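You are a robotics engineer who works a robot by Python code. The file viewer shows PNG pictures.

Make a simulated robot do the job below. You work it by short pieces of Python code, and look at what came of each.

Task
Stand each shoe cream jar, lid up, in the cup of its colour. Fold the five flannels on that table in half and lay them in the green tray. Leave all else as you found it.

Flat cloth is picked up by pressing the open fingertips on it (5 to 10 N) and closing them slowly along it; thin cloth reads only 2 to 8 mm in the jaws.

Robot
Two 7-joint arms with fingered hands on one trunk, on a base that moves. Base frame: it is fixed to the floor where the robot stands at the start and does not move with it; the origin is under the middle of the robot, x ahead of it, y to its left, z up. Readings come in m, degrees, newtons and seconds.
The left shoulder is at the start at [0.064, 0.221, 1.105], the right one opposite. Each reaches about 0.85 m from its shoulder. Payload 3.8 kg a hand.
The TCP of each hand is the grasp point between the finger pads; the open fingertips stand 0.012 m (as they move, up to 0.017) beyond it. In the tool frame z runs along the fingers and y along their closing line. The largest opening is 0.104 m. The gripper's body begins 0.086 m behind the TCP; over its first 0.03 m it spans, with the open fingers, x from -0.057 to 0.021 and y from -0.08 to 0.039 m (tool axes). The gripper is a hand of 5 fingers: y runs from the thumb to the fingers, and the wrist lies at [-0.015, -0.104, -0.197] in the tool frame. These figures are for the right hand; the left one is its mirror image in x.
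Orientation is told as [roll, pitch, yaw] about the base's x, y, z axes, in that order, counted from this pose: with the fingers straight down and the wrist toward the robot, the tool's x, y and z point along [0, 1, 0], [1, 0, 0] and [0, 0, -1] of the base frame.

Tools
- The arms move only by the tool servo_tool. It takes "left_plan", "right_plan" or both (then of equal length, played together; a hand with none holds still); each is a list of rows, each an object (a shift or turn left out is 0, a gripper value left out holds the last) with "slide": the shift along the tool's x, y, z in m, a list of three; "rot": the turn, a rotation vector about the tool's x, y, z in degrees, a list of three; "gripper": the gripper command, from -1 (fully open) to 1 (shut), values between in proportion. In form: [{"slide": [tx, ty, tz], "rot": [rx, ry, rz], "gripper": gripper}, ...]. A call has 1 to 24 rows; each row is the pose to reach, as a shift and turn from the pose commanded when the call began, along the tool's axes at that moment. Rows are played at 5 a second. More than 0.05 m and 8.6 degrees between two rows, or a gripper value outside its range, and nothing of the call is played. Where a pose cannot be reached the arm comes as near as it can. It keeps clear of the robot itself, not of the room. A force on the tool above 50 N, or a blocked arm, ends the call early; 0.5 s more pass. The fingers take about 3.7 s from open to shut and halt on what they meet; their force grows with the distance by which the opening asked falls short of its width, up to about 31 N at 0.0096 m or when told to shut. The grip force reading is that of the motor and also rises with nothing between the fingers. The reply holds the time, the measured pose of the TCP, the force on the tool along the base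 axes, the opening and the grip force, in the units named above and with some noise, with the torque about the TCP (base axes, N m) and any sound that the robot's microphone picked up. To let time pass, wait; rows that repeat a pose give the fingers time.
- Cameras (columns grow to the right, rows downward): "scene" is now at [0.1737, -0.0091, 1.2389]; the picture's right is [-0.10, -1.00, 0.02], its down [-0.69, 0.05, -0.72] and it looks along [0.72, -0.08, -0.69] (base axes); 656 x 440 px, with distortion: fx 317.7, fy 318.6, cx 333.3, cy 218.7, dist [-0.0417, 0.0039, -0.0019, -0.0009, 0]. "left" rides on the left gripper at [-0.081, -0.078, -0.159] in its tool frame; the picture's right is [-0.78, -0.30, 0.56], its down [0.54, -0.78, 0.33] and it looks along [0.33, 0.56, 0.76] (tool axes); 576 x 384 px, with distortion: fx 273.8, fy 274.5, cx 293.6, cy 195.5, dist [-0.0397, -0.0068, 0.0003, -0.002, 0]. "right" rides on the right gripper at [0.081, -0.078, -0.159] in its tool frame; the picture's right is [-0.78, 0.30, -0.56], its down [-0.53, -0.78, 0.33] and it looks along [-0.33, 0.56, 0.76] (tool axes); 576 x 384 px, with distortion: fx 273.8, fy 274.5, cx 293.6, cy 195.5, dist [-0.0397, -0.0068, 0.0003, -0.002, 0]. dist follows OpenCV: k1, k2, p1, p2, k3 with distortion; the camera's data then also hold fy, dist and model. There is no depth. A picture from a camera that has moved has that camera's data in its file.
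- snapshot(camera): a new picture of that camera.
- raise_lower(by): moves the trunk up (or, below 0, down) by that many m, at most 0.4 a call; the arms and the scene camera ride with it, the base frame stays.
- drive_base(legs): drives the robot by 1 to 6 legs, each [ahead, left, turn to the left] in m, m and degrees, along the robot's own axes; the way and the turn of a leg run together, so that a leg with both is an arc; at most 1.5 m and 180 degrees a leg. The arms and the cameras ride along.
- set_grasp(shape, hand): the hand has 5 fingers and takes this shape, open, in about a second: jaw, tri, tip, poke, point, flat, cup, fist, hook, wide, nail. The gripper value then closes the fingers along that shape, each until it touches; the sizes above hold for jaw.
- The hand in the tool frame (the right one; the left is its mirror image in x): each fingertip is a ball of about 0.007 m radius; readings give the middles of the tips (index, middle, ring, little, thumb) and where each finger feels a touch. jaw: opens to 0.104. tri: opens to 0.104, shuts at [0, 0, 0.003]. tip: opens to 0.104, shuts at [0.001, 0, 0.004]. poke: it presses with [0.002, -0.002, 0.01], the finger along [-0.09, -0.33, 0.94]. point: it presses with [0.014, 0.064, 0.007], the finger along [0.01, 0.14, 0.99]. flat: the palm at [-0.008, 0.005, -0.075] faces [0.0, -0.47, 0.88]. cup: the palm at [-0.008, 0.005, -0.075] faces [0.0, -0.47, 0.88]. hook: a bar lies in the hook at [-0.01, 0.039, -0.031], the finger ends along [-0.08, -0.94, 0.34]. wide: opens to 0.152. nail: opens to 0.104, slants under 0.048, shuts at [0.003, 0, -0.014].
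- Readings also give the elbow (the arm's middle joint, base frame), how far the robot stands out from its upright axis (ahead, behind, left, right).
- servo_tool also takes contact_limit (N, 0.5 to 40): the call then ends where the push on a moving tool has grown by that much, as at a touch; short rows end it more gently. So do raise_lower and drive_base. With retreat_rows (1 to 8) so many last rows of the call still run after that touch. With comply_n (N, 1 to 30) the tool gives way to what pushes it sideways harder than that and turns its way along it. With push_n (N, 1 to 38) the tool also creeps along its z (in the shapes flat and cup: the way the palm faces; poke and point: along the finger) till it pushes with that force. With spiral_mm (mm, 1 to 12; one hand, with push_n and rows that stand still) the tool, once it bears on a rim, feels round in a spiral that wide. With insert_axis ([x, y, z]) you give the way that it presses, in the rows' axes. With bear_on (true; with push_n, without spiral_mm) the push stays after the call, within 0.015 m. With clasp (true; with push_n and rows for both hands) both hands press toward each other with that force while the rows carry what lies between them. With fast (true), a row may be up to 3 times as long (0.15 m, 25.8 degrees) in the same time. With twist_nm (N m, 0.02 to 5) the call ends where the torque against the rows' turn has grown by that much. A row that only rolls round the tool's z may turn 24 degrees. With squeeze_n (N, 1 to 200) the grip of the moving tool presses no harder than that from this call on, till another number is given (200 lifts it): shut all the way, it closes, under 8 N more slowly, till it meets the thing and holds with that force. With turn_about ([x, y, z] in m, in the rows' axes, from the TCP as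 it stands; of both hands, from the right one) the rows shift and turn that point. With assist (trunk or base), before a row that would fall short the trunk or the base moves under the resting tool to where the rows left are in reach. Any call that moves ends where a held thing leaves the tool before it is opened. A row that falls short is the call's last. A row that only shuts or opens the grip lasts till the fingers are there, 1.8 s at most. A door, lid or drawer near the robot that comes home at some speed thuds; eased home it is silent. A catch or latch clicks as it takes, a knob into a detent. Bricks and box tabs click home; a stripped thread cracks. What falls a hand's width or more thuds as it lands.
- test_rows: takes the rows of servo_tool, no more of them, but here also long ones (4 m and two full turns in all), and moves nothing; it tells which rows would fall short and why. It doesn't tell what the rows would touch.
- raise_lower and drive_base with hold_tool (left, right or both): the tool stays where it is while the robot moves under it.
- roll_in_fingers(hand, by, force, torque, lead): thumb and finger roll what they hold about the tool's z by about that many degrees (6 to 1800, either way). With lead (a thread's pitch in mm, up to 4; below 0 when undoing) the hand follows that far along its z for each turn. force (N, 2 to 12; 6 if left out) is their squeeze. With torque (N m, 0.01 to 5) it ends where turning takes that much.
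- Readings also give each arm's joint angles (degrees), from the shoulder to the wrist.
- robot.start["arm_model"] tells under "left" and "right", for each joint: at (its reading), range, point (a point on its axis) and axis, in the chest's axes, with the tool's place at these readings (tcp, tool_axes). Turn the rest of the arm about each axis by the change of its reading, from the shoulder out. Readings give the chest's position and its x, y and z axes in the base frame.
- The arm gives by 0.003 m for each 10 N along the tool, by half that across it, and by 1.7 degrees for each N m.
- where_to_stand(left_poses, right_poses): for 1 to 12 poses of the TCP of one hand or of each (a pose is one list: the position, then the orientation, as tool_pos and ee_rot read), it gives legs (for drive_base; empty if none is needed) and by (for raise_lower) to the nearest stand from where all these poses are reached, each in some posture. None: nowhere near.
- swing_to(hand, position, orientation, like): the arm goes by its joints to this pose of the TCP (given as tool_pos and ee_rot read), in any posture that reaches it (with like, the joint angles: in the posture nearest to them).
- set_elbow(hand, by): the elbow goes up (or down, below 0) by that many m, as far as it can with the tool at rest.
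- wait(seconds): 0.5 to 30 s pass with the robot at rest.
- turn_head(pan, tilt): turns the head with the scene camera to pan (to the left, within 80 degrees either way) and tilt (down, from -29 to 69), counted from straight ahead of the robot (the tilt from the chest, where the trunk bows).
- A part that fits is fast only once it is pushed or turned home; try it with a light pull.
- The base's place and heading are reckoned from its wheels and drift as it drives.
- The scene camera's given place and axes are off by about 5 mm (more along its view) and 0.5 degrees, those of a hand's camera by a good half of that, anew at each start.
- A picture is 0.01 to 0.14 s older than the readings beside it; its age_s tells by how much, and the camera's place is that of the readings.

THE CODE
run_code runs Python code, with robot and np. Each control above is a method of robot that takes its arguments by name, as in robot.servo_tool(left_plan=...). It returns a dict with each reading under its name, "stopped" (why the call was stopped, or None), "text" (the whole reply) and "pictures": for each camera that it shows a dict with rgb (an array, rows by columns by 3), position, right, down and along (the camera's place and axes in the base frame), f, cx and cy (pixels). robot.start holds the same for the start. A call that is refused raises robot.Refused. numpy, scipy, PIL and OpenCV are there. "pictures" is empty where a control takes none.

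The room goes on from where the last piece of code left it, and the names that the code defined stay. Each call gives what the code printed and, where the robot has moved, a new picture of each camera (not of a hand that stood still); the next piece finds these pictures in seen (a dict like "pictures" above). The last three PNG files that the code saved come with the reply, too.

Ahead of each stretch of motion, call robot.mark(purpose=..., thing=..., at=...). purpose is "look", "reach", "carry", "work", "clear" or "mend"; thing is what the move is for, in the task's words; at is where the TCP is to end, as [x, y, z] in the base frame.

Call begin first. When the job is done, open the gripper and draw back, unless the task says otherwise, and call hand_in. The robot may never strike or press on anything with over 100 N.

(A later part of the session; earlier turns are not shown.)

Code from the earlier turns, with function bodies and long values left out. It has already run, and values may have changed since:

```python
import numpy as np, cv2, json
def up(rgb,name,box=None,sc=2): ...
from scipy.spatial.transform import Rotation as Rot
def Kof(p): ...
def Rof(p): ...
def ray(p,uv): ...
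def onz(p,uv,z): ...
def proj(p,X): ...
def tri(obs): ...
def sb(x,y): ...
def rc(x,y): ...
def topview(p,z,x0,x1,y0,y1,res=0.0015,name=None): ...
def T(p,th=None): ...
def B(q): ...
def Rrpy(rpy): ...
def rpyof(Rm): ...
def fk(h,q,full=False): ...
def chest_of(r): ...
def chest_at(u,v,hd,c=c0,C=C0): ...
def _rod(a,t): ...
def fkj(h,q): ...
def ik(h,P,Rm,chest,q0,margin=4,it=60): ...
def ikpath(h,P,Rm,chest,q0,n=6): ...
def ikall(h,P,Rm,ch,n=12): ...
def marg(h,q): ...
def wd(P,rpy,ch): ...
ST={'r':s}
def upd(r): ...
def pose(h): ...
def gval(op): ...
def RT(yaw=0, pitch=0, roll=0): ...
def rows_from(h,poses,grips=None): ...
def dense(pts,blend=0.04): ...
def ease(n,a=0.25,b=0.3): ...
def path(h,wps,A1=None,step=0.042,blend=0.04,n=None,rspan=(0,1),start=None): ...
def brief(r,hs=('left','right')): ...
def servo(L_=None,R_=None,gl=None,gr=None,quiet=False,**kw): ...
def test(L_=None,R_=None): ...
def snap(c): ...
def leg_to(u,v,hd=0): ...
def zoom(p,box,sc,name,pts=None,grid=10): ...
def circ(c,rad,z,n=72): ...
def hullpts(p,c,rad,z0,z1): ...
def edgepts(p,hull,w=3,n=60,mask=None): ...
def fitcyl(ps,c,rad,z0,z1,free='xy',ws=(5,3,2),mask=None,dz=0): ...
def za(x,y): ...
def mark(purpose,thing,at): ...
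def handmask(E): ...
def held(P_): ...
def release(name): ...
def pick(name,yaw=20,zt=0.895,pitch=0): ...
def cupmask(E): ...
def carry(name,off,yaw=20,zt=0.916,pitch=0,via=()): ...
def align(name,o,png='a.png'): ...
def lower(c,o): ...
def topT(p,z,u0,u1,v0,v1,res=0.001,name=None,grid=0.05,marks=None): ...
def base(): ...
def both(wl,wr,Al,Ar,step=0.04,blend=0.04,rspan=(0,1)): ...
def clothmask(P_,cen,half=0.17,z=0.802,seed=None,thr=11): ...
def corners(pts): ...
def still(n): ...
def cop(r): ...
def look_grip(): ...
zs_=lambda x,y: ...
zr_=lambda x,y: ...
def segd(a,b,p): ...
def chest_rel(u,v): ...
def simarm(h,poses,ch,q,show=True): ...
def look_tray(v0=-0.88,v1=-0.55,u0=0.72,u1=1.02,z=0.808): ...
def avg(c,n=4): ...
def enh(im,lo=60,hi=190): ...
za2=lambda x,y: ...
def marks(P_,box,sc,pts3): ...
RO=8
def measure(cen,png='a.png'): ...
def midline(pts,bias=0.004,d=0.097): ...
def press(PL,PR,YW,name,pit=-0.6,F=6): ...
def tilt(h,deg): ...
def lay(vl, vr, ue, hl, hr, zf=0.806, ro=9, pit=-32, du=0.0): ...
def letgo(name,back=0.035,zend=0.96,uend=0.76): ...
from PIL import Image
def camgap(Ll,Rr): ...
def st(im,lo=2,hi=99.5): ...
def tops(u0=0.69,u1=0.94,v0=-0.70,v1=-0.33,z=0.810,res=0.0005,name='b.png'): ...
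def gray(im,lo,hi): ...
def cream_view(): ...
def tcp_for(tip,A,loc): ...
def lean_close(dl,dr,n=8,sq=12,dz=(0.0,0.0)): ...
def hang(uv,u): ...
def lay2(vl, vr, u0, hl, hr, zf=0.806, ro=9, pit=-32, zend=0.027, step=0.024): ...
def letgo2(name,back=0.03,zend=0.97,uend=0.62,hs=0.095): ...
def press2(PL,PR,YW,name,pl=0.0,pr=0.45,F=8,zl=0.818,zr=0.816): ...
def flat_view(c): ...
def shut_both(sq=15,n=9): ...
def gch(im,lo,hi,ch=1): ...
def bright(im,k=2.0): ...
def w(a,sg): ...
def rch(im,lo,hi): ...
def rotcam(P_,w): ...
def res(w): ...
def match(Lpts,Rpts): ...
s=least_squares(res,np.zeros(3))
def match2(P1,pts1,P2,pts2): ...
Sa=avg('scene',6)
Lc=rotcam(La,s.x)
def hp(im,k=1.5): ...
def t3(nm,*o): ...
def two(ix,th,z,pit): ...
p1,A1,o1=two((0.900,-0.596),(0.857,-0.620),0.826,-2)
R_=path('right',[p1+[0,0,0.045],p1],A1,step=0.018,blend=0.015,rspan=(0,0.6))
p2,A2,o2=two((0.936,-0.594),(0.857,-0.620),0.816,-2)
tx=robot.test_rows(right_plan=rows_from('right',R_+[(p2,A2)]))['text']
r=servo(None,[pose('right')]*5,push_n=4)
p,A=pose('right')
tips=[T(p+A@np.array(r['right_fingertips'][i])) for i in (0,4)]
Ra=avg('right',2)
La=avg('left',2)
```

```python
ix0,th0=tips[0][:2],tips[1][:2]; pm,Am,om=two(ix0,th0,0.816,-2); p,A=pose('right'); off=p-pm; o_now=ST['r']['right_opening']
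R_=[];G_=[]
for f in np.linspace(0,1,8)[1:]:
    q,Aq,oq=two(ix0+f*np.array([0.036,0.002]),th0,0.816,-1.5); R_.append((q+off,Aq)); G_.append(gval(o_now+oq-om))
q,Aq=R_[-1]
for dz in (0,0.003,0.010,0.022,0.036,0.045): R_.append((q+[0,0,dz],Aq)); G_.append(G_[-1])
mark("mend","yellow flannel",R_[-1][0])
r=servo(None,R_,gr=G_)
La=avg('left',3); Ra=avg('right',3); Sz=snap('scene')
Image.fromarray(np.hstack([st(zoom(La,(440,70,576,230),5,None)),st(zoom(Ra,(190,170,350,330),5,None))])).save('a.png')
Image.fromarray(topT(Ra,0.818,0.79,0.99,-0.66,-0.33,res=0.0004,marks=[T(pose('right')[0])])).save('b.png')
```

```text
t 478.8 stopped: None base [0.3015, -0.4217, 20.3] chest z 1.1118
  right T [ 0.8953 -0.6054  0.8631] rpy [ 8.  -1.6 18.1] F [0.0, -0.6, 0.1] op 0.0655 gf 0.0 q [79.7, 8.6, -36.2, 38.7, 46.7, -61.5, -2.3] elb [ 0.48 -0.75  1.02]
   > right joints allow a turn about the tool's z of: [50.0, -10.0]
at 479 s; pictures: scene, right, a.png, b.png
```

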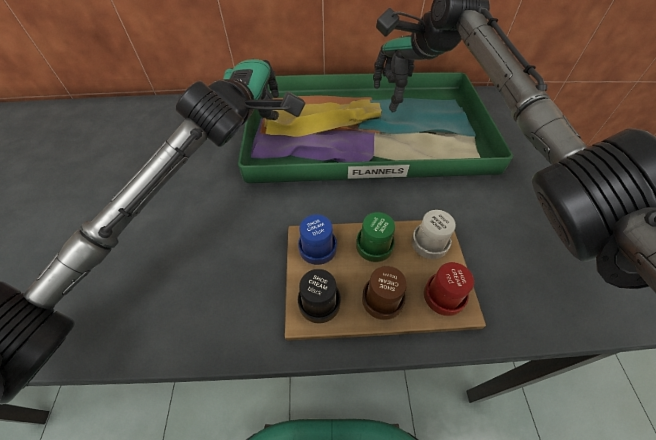

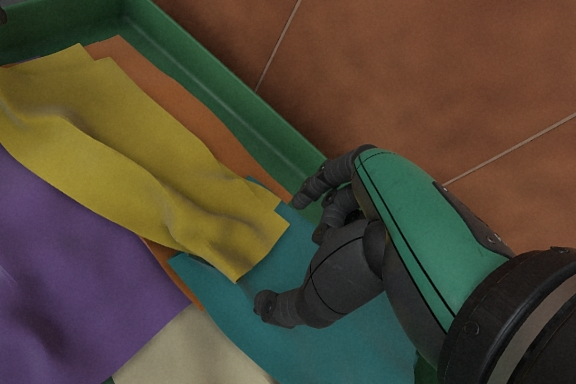

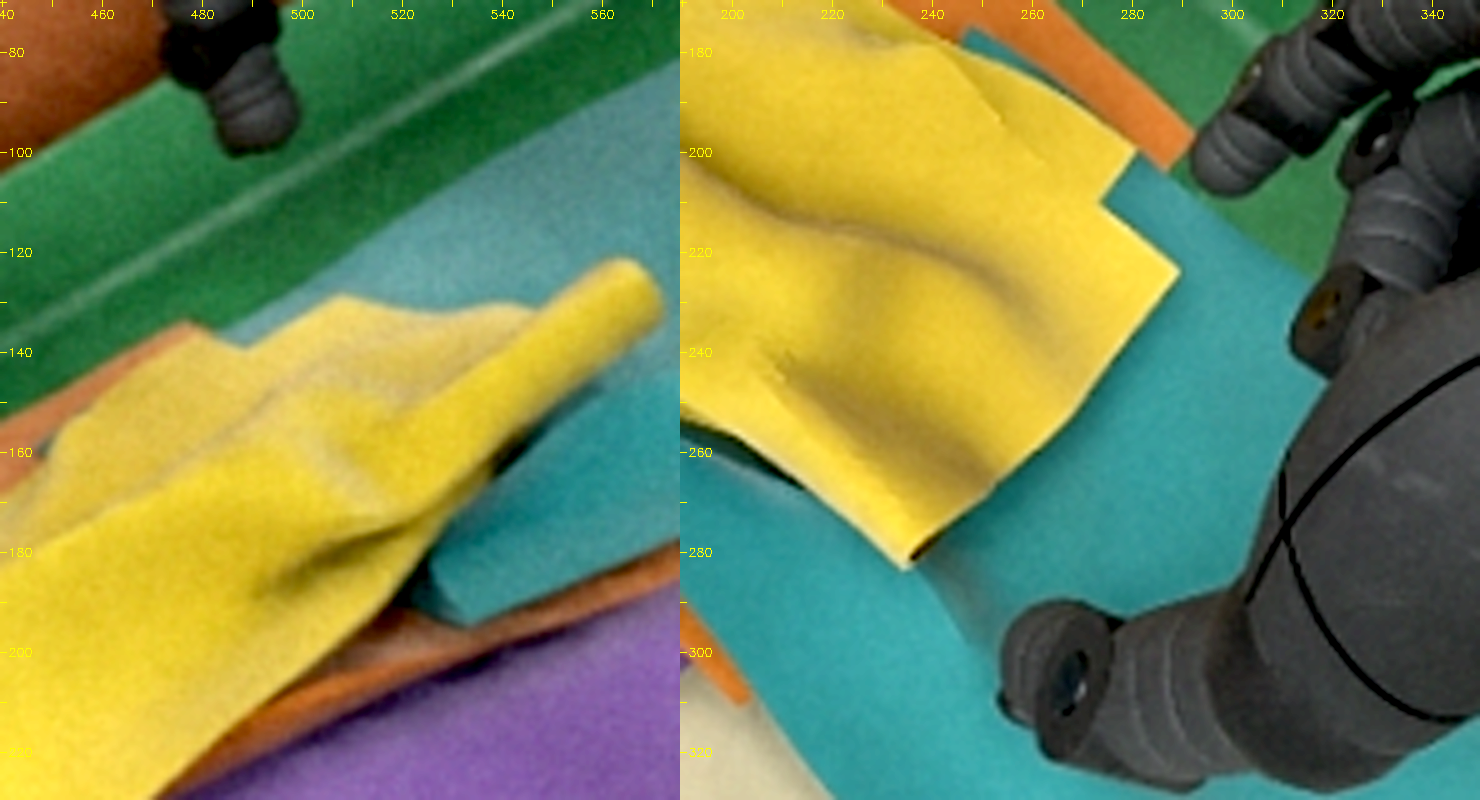

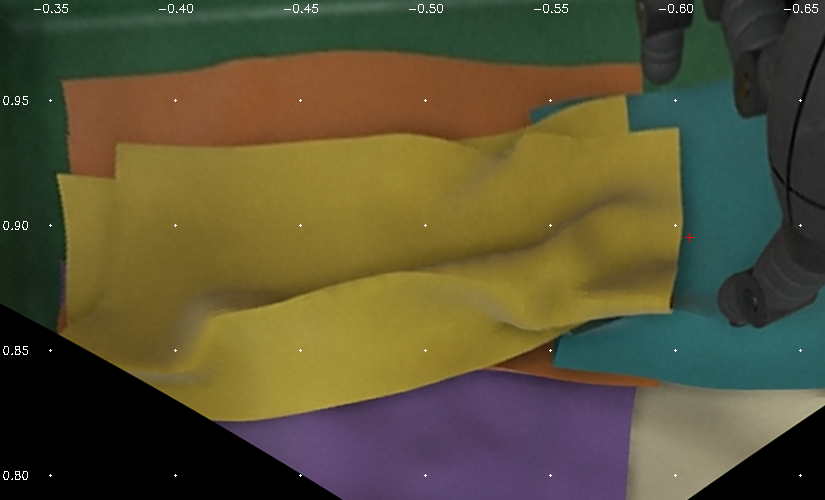

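```python
p1,A1,o1=two((0.923,-0.562),(0.889,-0.558),0.828,1.5); print(T(p1),o1)
mark("mend","yellow flannel",p1-[0,0,0.007])
R_=path('right',[(pose('right')[0]+p1)/2*[1,1,0]+[0,0,0.873],p1+[0,0,0.036],p1],A1,step=0.011,blend=0.015,rspan=(0,0.6))
p2,A2,o2=two((0.923,-0.562),(0.838,-0.556),0.820,1.5)
tx=robot.test_rows(right_plan=rows_from('right',R_+[(p2,A2)]))['text']; print(len(R_),tx[:300],camgap([pose('left')]*len(R_),R_)[:,0].min())
if tx.startswith('every'):
    servo(None,R_,gr=[gval(o1)]*len(R_),quiet=True)
    r=servo(None,[pose('right')]*8,push_n=4.5); cop(r)
    p,A=pose('right'); tips=[T(p+A@np.array(r['right_fingertips'][i])) for i in (0,4)]; print(np.round(tips,4))
    La=avg('left',3); Ra=avg('right',3)
    Image.fromarray(np.hstack([st(zoom(La,(440,70,576,230),5,None)),st(zoom(Ra,(190,170,350,330),5,None))])).save('a.png')
```

```text
[ 0.906  -0.5605  0.8315] 0.01923448553724741
10 every row is in reach
right fingertips at the last pose, as now bent (base frame): [[1.057, -0.212, 0.818], [1.021, -0.239, 0.869], [1.023, -0.256, 0.875], [1.025, -0.268, 0.88], [0.979, -0.235, 0.821]] 0.16918350138485944
t 482.9 stopped: None base [0.3015, -0.4217, 20.3] chest z 1.1111
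  right T [ 0.9068 -0.5599  0.8249] rpy [ 7.8  1.7 -6.7] F [0.1, -0.3, 0.7] op 0.0209 gf 0.1 q [86.1, -3.5, -50.9, 21.1, 36.3, -54.6, 32.9] elb [ 0.49 -0.68  1.05]
   > right joints allow a turn about the tool's z of: [0.0, -20.0]
left F [ 0.6753  0.3923 -0.6   ] M [-0.0675 -0.0392 -0.1   ] cop u,v [-0.053   0.1197]
right F [-0.0089 -0.3161  0.7   ] M [0.0581 0.0427 0.01  ] cop u,v [-0.0608  0.088 ]
[[ 0.9232 -0.5614  0.8205]
 [ 0.89   -0.5575  0.8227]]
at 483 s; pictures: scene, right, a.png
```

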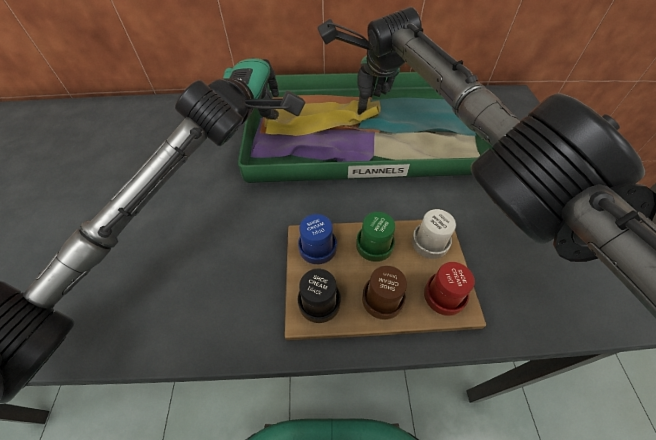

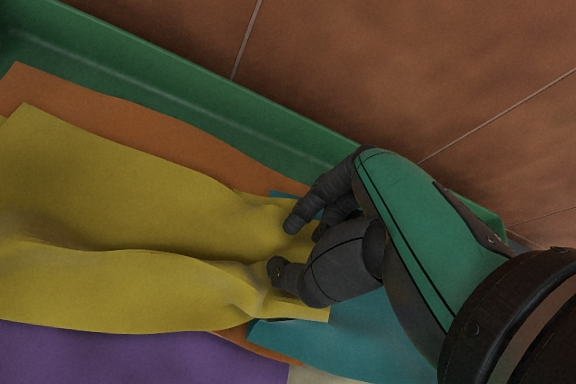

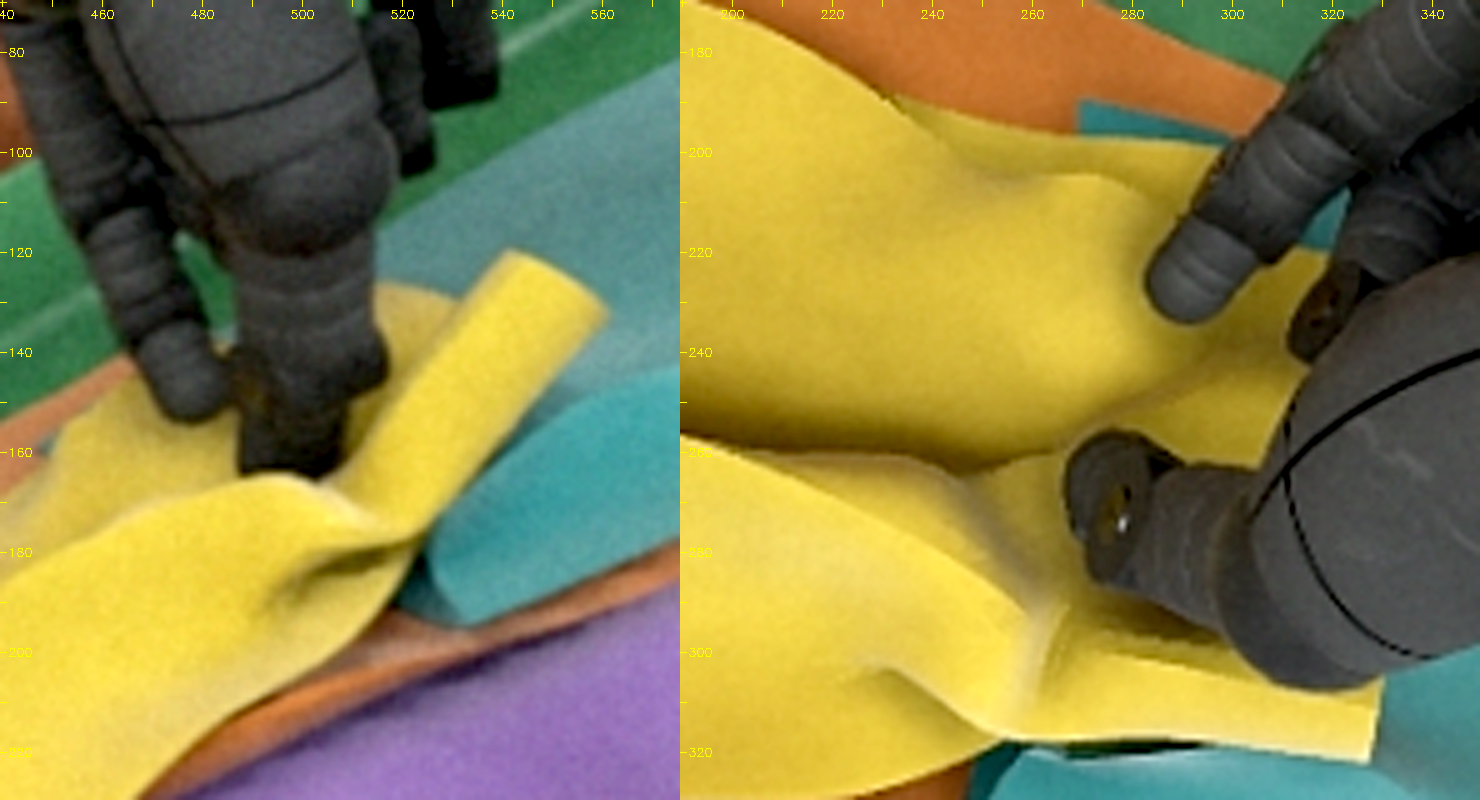

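```python
r=servo(None,[pose('right')]*5,push_n=4.5); cop(r)
p,A=pose('right'); tips=[T(p+A@np.array(r['right_fingertips'][i])) for i in (0,4)]; print(np.round(tips,4))
```

```text
t 484.3 stopped: None base [0.3015, -0.4217, 20.3] chest z 1.1111
  right T [ 0.9065 -0.559   0.8221] rpy [ 7.8  1.6 -6.7] F [0.0, -1.4, 2.6] op 0.0174 gf 0.0 q [86.2, -4.1, -50.8, 19.7, 36.3, -53.8, 32.7] elb [ 0.49 -0.68  1.05]
   > right joints allow a turn about the tool's z of: [0.0, -20.0]
left F [ 0.7693  0.3581 -0.5   ] M [-0.0641 -0.0298 -0.1   ] cop u,v [-0.0428  0.1361]
right F [-0.4797 -1.3152  2.6   ] M [0.0889 0.0102 0.02  ] cop u,v [-0.0019  0.0397]
[[ 0.9221 -0.5605  0.8179]
 [ 0.8897 -0.5565  0.8199]]
at 484 s; pictures: scene, right
```

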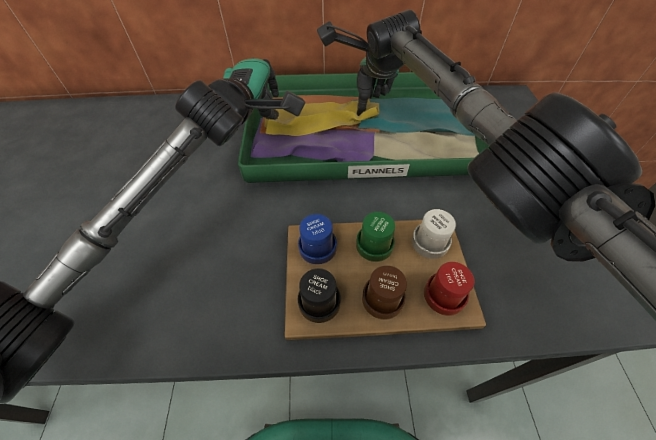

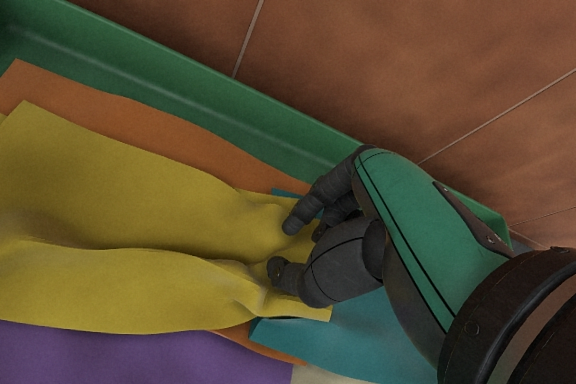

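```python
ix0,th0=tips[0][:2],tips[1][:2]; pm,Am,om=two(ix0,th0,0.819,1.6); p,A=pose('right'); off=p-pm; o_now=ST['r']['right_opening']
R_=[];G_=[]
for f in np.linspace(0,1,11)[1:]:
    q,Aq,oq=two(ix0,th0+f*np.array([-0.052,0.001]),0.819-0.001*min(1,3*f),1.6-1.4*min(1,2*f)); R_.append((q+off,Aq)); G_.append(gval(o_now+oq-om))
q,Aq=R_[-1]
for dz in (0,0.003,0.010,0.022,0.036,0.046): R_.append((q+[0,0,dz],Aq)); G_.append(G_[-1])
mark("mend","yellow flannel",R_[-1][0])
r=servo(None,R_,gr=G_)
La=avg('left',3); Ra=avg('right',3); Sz=snap('scene')
Image.fromarray(np.hstack([st(zoom(La,(440,90,576,250),5,None)),st(zoom(Ra,(190,170,350,330),5,None))])).save('a.png')
Image.fromarray(topT(Ra,0.818,0.79,0.99,-0.66,-0.33,res=0.0004,marks=[T(pose('right')[0])])).save('b.png')
```

```text
t 488.0 stopped: None base [0.3015, -0.4217, 20.3] chest z 1.1111
  right T [ 0.8808 -0.5589  0.865 ] rpy [ 8.4 -0.2 -3.6] F [0.3, -0.6, 0.2] op 0.0679 gf 0.1 q [79.2, 8.7, -50.3, 50.9, 34.5, -66.4, 38.7] elb [ 0.48 -0.74  1.01]
   > right joints allow a turn about the tool's z of: [40.0, -50.0]
at 488 s; pictures: scene, right, a.png, b.png
```

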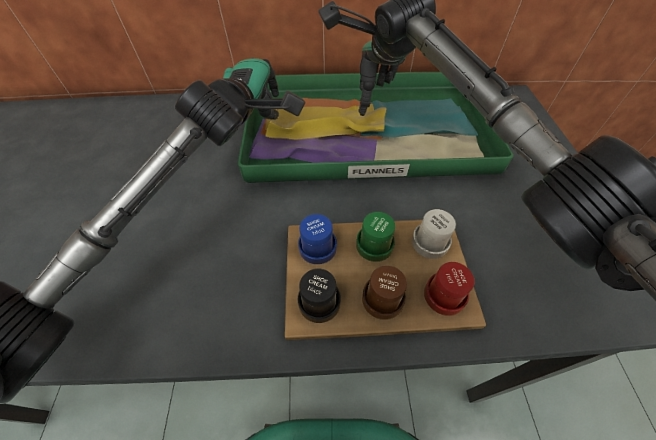

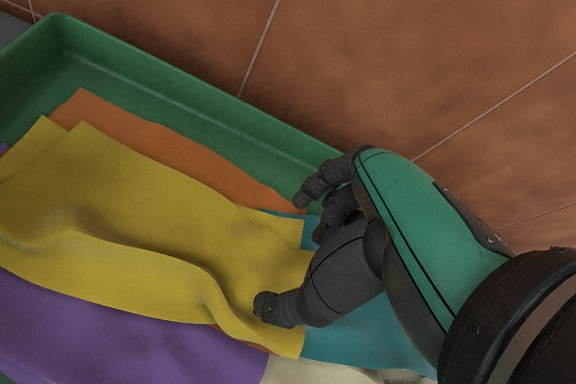

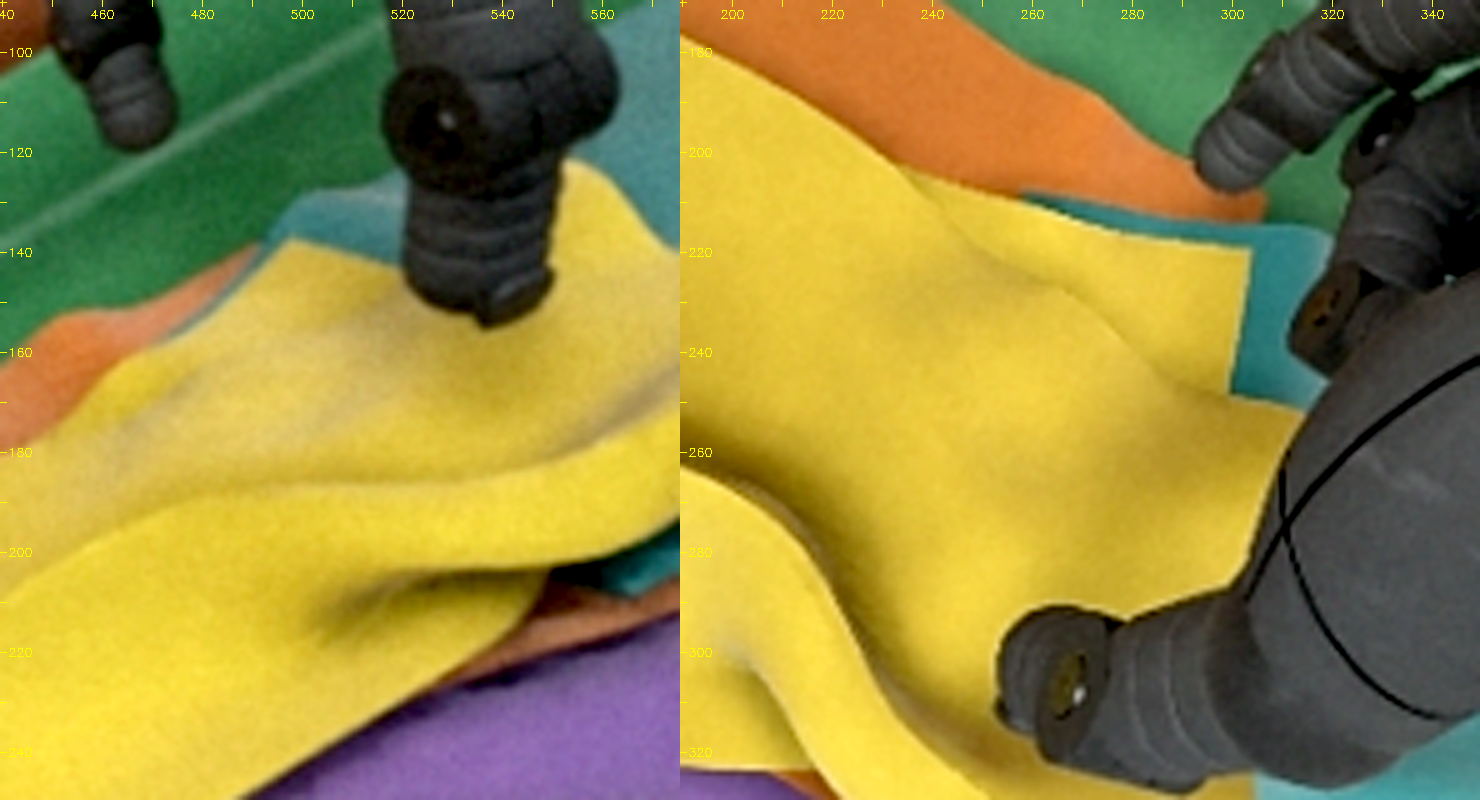

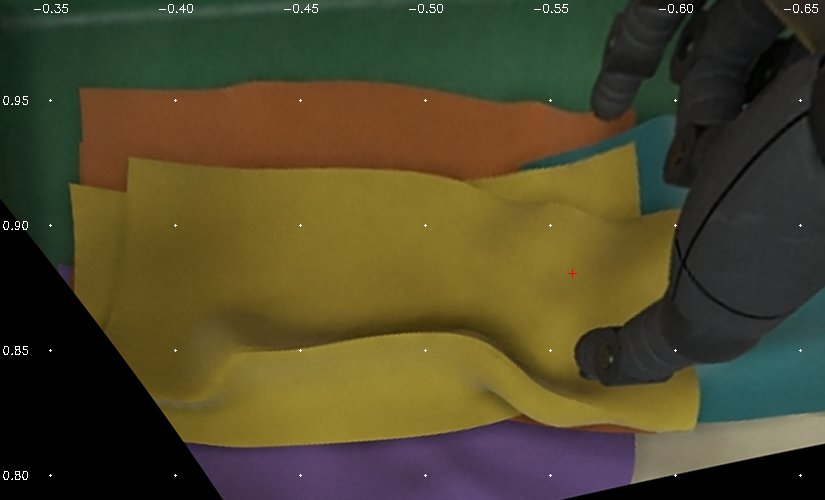

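```python
La=avg('left',6); Ra=avg('right',6); Sa=avg('scene',8); Lc=rotcam(La,s.x)
Image.fromarray(hp(st(zoom(Sa,(235,65,520,190),5,None)),1.3)).save('a.png')
Image.fromarray(hp(st(zoom(La,(270,100,576,384),4,None)),1.3)).save('b.png')
Image.fromarray(hp(st(zoom(Ra,(0,70,450,384),3,None)),1.3)).save('c.png')
```

```text
at 488 s; pictures: a.png, b.png, c.png
```

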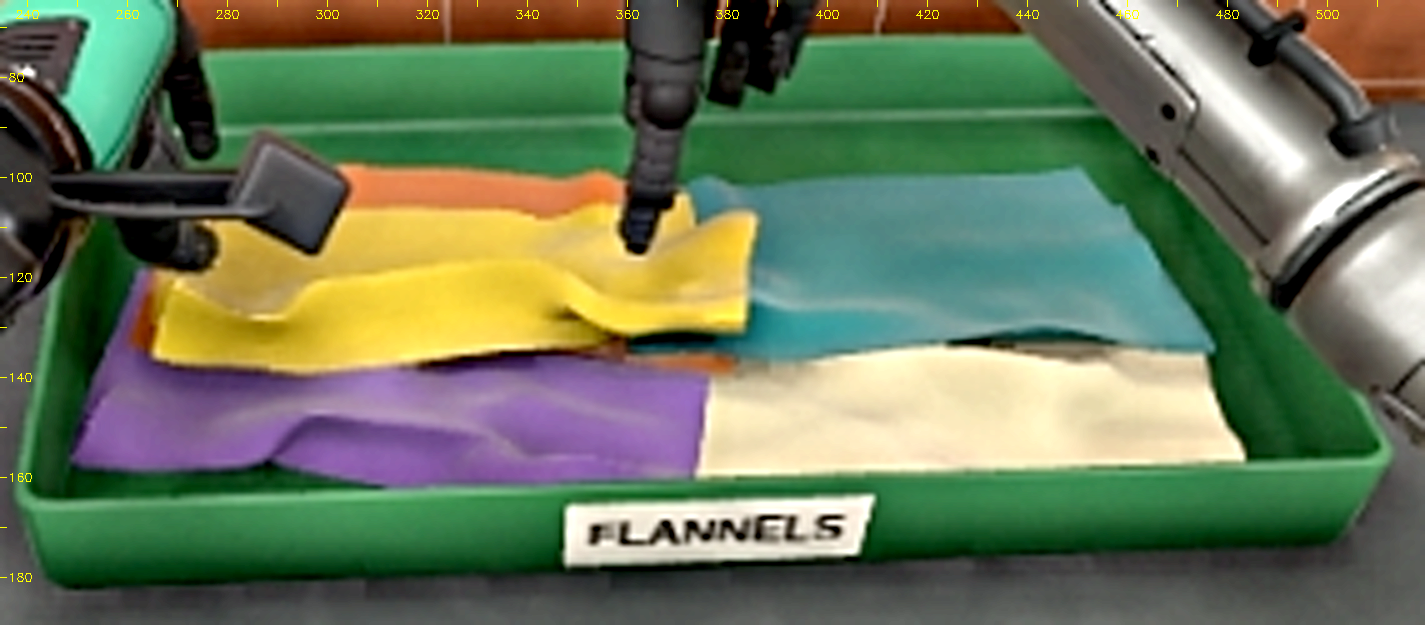

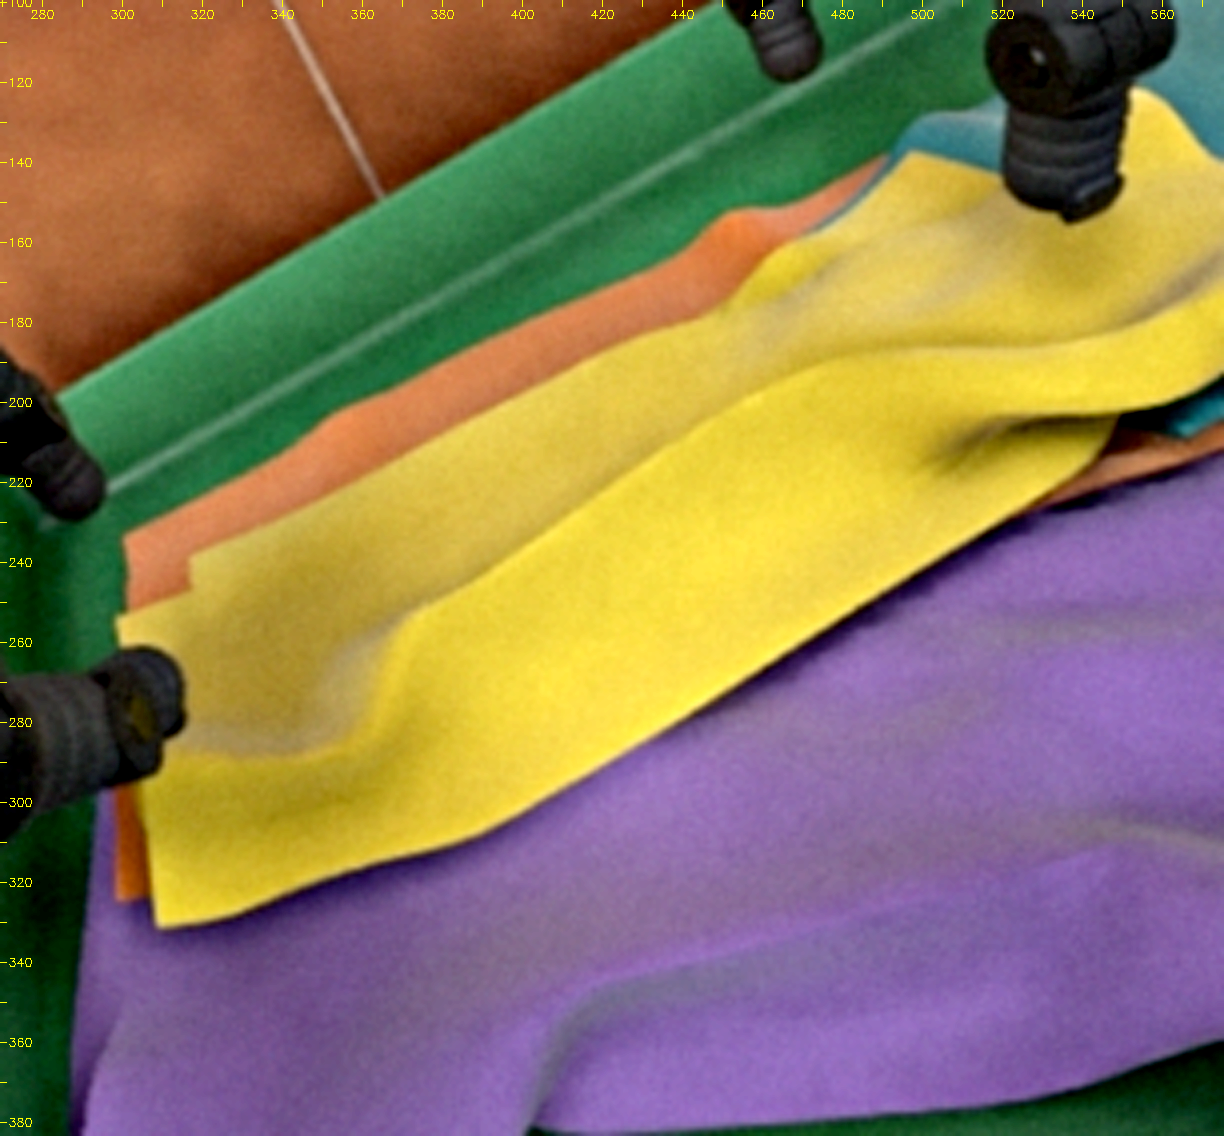

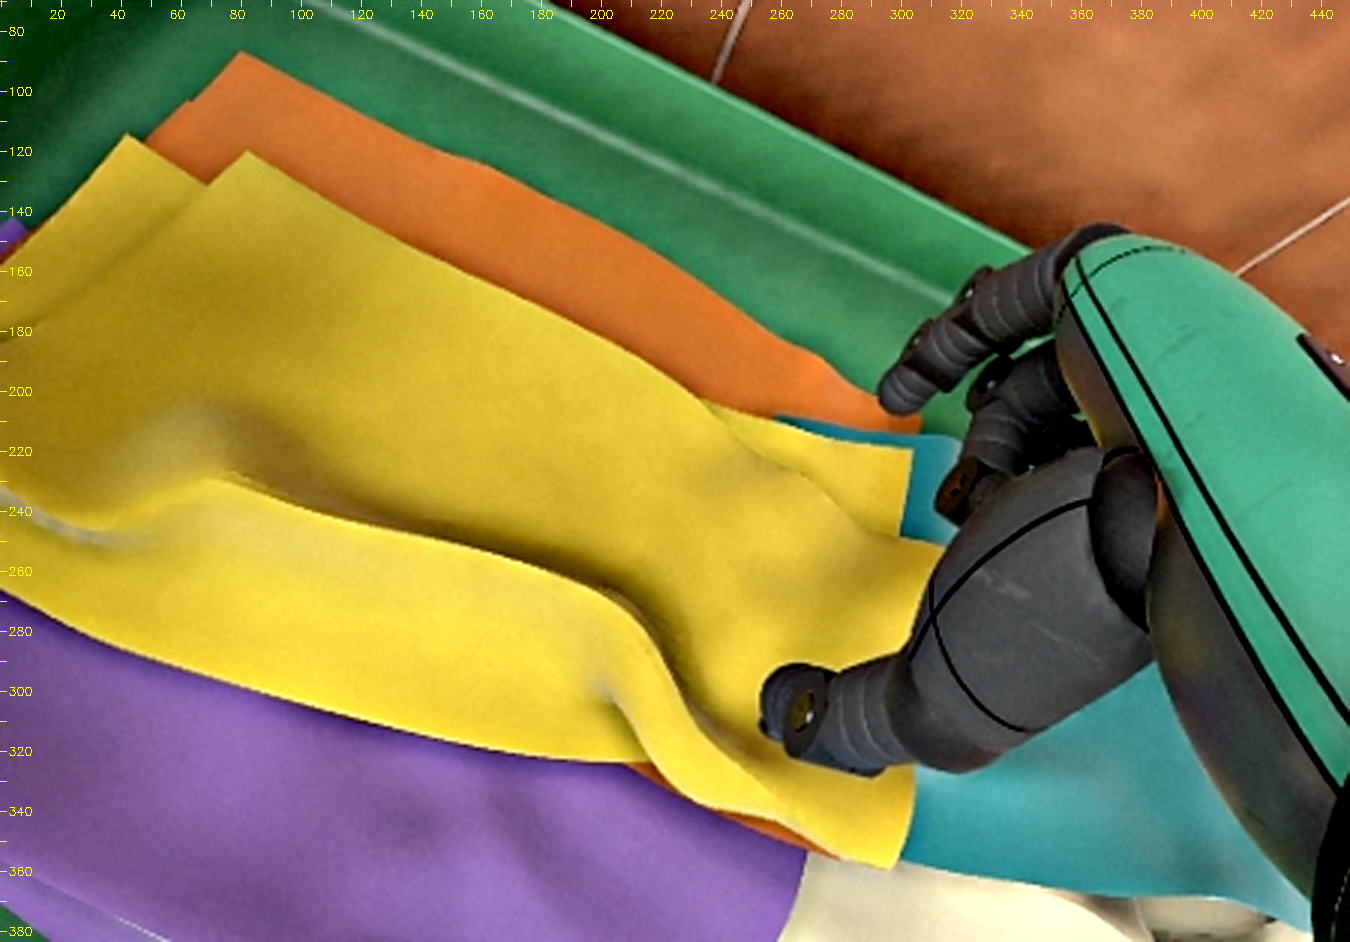

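```python
t3('top R corner',(Lc,(554,121)),(Sa,(385.5,107)))
t3('top R corner',(Lc,(554,121)),(Ra,(318,252)))
t3('top R corner',(Sa,(385.5,107)),(Ra,(318,252)))
t3('bot R corner',(Lc,(497,137.5)),(Ra,(303.5,219.5)))
t3('top L corner',(Lc,(317,238.5)),(Ra,(82,120)))
t3('bot L corner',(Lc,(298.5,254)),(Ra,(42,114)))
t3('orange L corner',(Lc,(300,234)),(Ra,(80,87)))
t3('fold R end',(Sa,(383.5,131)),(Ra,(297,359)))
t3('fold L end',(Sa,(265,136)),(Lc,(309,331)))
print('crest'); match2(Lc,[(372,254),(400,238),(440,210),(470,192),(490,187),(530,186),(560,179),(575,170)],Ra,[(80,230),(130,246),(180,259),(205,270),(222,296),(240,320)])
print('top edge',[np.round(T(onz(Ra,np.array(q,float),0.824)),3) for q in [(233,203),(250,221),(268,228),(290,247),(310,251)]])
Image.fromarray(hp(st(zoom(Sa,(335,90,405,145),16,None)),1.5)).save('a.png')
```

```text
top R corner [ 0.8866 -0.6066  0.8375] [array([-0.1, -0.2]), array([-0. ,  0.1])]
top R corner [ 0.8996 -0.6071  0.8294] [array([-10.4,   4.1]), array([6. , 6.4])]
top R corner [ 0.9081 -0.6078  0.8212] [array([-1.4,  0.9]), array([3.7, 0.1])]
bot R corner [ 0.9317 -0.5832  0.82  ] [array([-0.9,  0.4]), array([0.6, 0.6])]
top L corner [ 0.9316 -0.3758  0.8119] [array([2. , 0.1]), array([-2.4, -2.2])]
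bot L corner [ 0.9212 -0.3506  0.8117] [array([2.2, 0.2]), array([-2.9, -2.5])]
orange L corner [ 0.9625 -0.3526  0.8082] [array([2.2, 0.1]), array([-2.7, -2.7])]
fold R end [ 0.8173 -0.5985  0.8311] [array([ 0.9, -0.5]), array([-2.8, -0.2])]
fold L end [ 0.8116 -0.3614  0.8229] [array([-0.6, -0.5]), array([1.9, 0.7])]
crest
   (80, 230) [ 0.847 -0.435  0.835] 0.6 [380. 249.]
   (130, 246) [ 0.849 -0.465  0.837] 0.0 [414. 228.]
   (180, 259) [ 0.852 -0.497  0.84 ] 0.8 [450. 204.]
   (205, 270) [ 0.851 -0.514  0.842] 0.0 [472. 191.]
   (222, 296) [ 0.839 -0.531  0.842] 0.2 [505. 187.]
   (240, 320) [ 0.829 -0.549  0.84 ] 0.4 [541. 183.]
top edge [array([ 0.914, -0.515,  0.824]), array([ 0.906, -0.534,  0.824]), array([ 0.907, -0.551,  0.824]), array([ 0.899, -0.575,  0.824]), array([ 0.903, -0.595,  0.824])]
at 488 s; pictures: a.png
```

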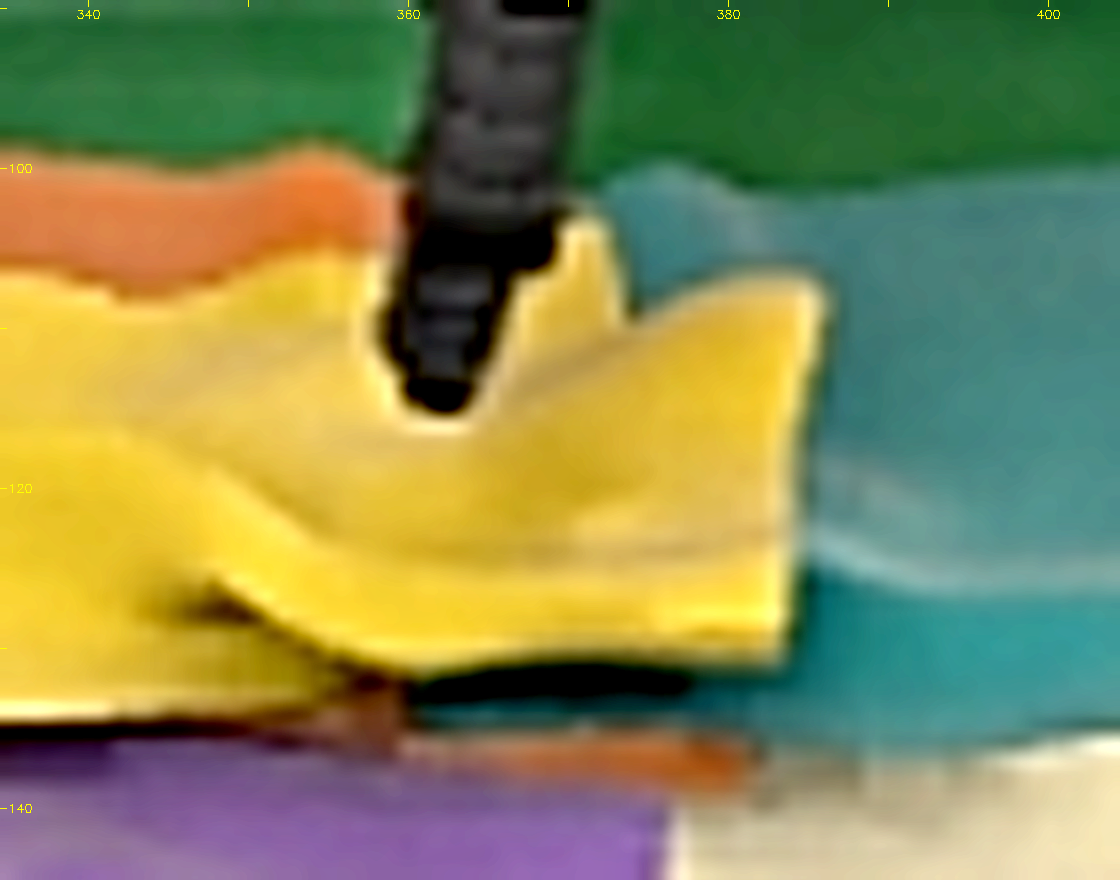

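```python
p1,A1,o1=two((0.884,-0.597),(0.837,-0.623),0.8195,-2); print(T(p1),o1)
mark("mend","yellow flannel",p1-[0,0,0.003])
R_=path('right',[p1+[0,0,0.044],p1],A1,step=0.014,blend=0.015,rspan=(0,0.6))
p2,A2,o2=two((0.924,-0.582),(0.837,-0.623),0.816,-1.5)
tx=robot.test_rows(right_plan=rows_from('right',R_+[(p2,A2)]))['text']; print(len(R_),tx[:300])
if tx.startswith('every'):
    servo(None,R_,gr=[gval(o1)]*len(R_),quiet=True)
    r=servo(None,[pose('right')]*5,push_n=4); cop(r)
    p,A=pose('right'); tips=[T(p+A@np.array(r['right_fingertips'][i])) for i in (0,4)]; print(np.round(tips,4))
    La=avg('left',3); Ra=avg('right',3)
    Image.fromarray(np.hstack([st(zoom(La,(440,70,576,230),5,None)),st(zoom(Ra,(190,150,350,310),5,None))])).save('a.png')
    Image.fromarray(topT(Ra,0.818,0.79,0.99,-0.66,-0.33,res=0.0004,marks=tips)).save('b.png')
```

```text
[ 0.8606 -0.6105  0.823 ] 0.03871219600798319
9 every row is in reach
right fingertips at the last pose, as now bent (base frame): [[1.061, -0.235, 0.817], [1.04, -0.279, 0.865], [1.05, -0.293, 0.871], [1.059, -0.303, 0.876], [1.003, -0.295, 0.816]]
t 491.7 stopped: None base [0.3015, -0.4217, 20.3] chest z 1.1111
  right T [ 0.8604 -0.61    0.8199] rpy [ 7.7 -1.6 28.9] F [-0.1, -0.7, 2.9] op 0.0383 gf 0.0 q [73.1, 16.1, -42.5, 48.9, 59.1, -60.8, -11.1] elb [ 0.47 -0.78  0.99]
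   > right joints allow a turn about the tool's z of: [80.0, -20.0]
left F [ 0.7007  0.1702 -0.6   ] M [-0.0581 -0.0427 -0.08  ] cop u,v [-0.0583  0.1   ]
right F [-0.3338 -0.6234  2.9   ] M [ 0.1008 -0.0155  0.02  ] cop u,v [0.0066 0.0371]
[[ 0.8829 -0.5978  0.8167]
 [ 0.8368 -0.6228  0.8169]]
at 492 s; pictures: scene, right, a.png, b.png
```

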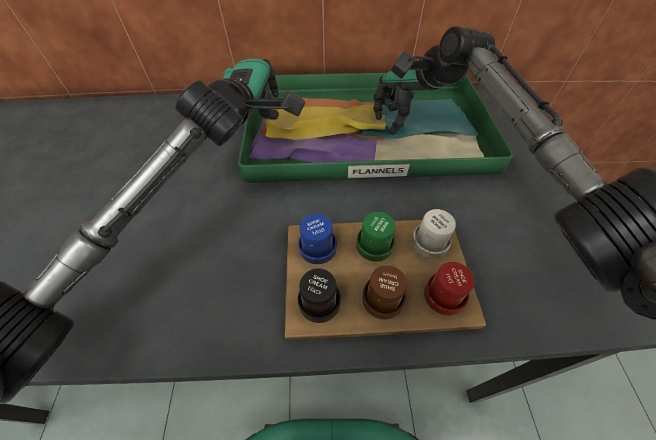

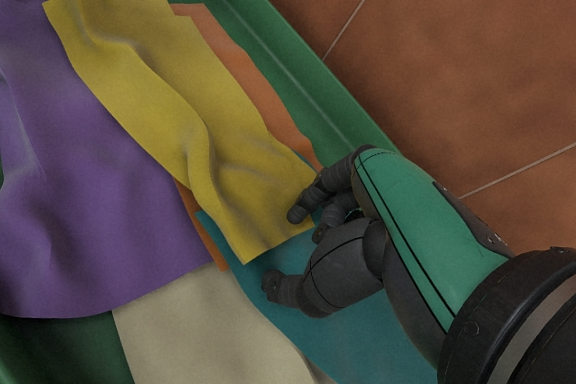

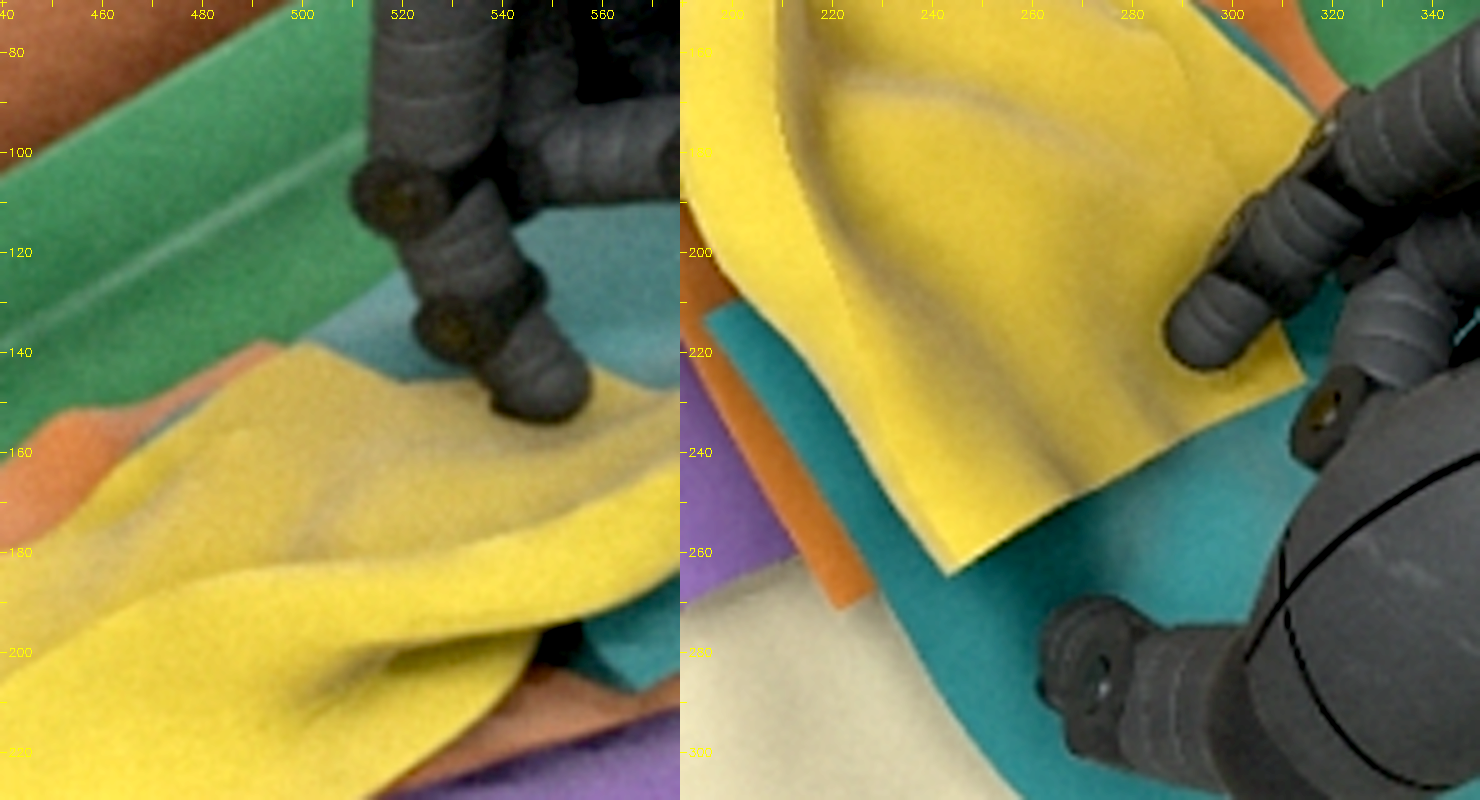

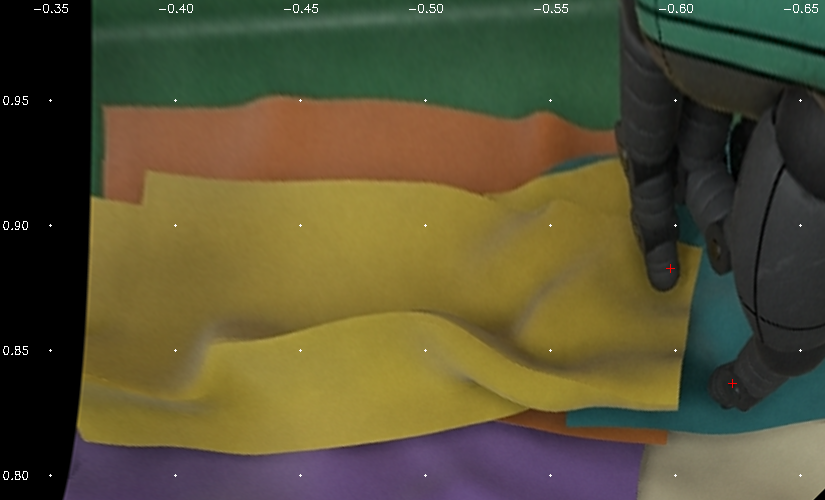

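```python
ix0,th0=tips[0][:2],tips[1][:2]; pm,Am,om=two(ix0,th0,0.817,-1.6); p,A=pose('right'); off=p-pm; o_now=ST['r']['right_opening']
R_=[];G_=[]
q,Aq,oq=two(ix0,th0,0.8163,-3.2); R_.append((q+off,Aq)); G_.append(None)
for f in np.linspace(0,1,10)[1:]:
    q,Aq,oq=two(ix0+f*np.array([0.042,0.017]),th0,0.8163,-3.2+0.9*f); R_.append((q+off,Aq)); G_.append(gval(o_now+oq-om))
q,Aq=R_[-1]
for dz in (0,0.003,0.010,0.022,0.036,0.046): R_.append((q+[0,0,dz],Aq)); G_.append(G_[-1])
mark("mend","yellow flannel",R_[-1][0])
r=servo(None,R_,gr=G_)
La=avg('left',3); Ra=avg('right',3); Sz=snap('scene')
Image.fromarray(np.hstack([st(zoom(La,(440,90,576,250),5,None)),st(zoom(Ra,(190,170,350,330),5,None))])).save('a.png')
Image.fromarray(topT(Ra,0.818,0.79,0.99,-0.66,-0.33,res=0.0004,marks=[T(pose('right')[0])])).save('b.png')
```

```text
t 495.5 stopped: None base [0.3015, -0.4217, 20.3] chest z 1.1111
  right T [ 0.8813 -0.6016  0.865 ] rpy [ 8.2 -2.5 25.7] F [0.1, -0.7, 0.2] op 0.0847 gf 0.0 q [79.3, 12.7, -41.6, 43.3, 57.2, -62.2, -8.3] elb [ 0.48 -0.76  1.02]
   > right joints allow a turn about the tool's z of: [70.0, -10.0]
at 496 s; pictures: scene, right, a.png, b.png
```

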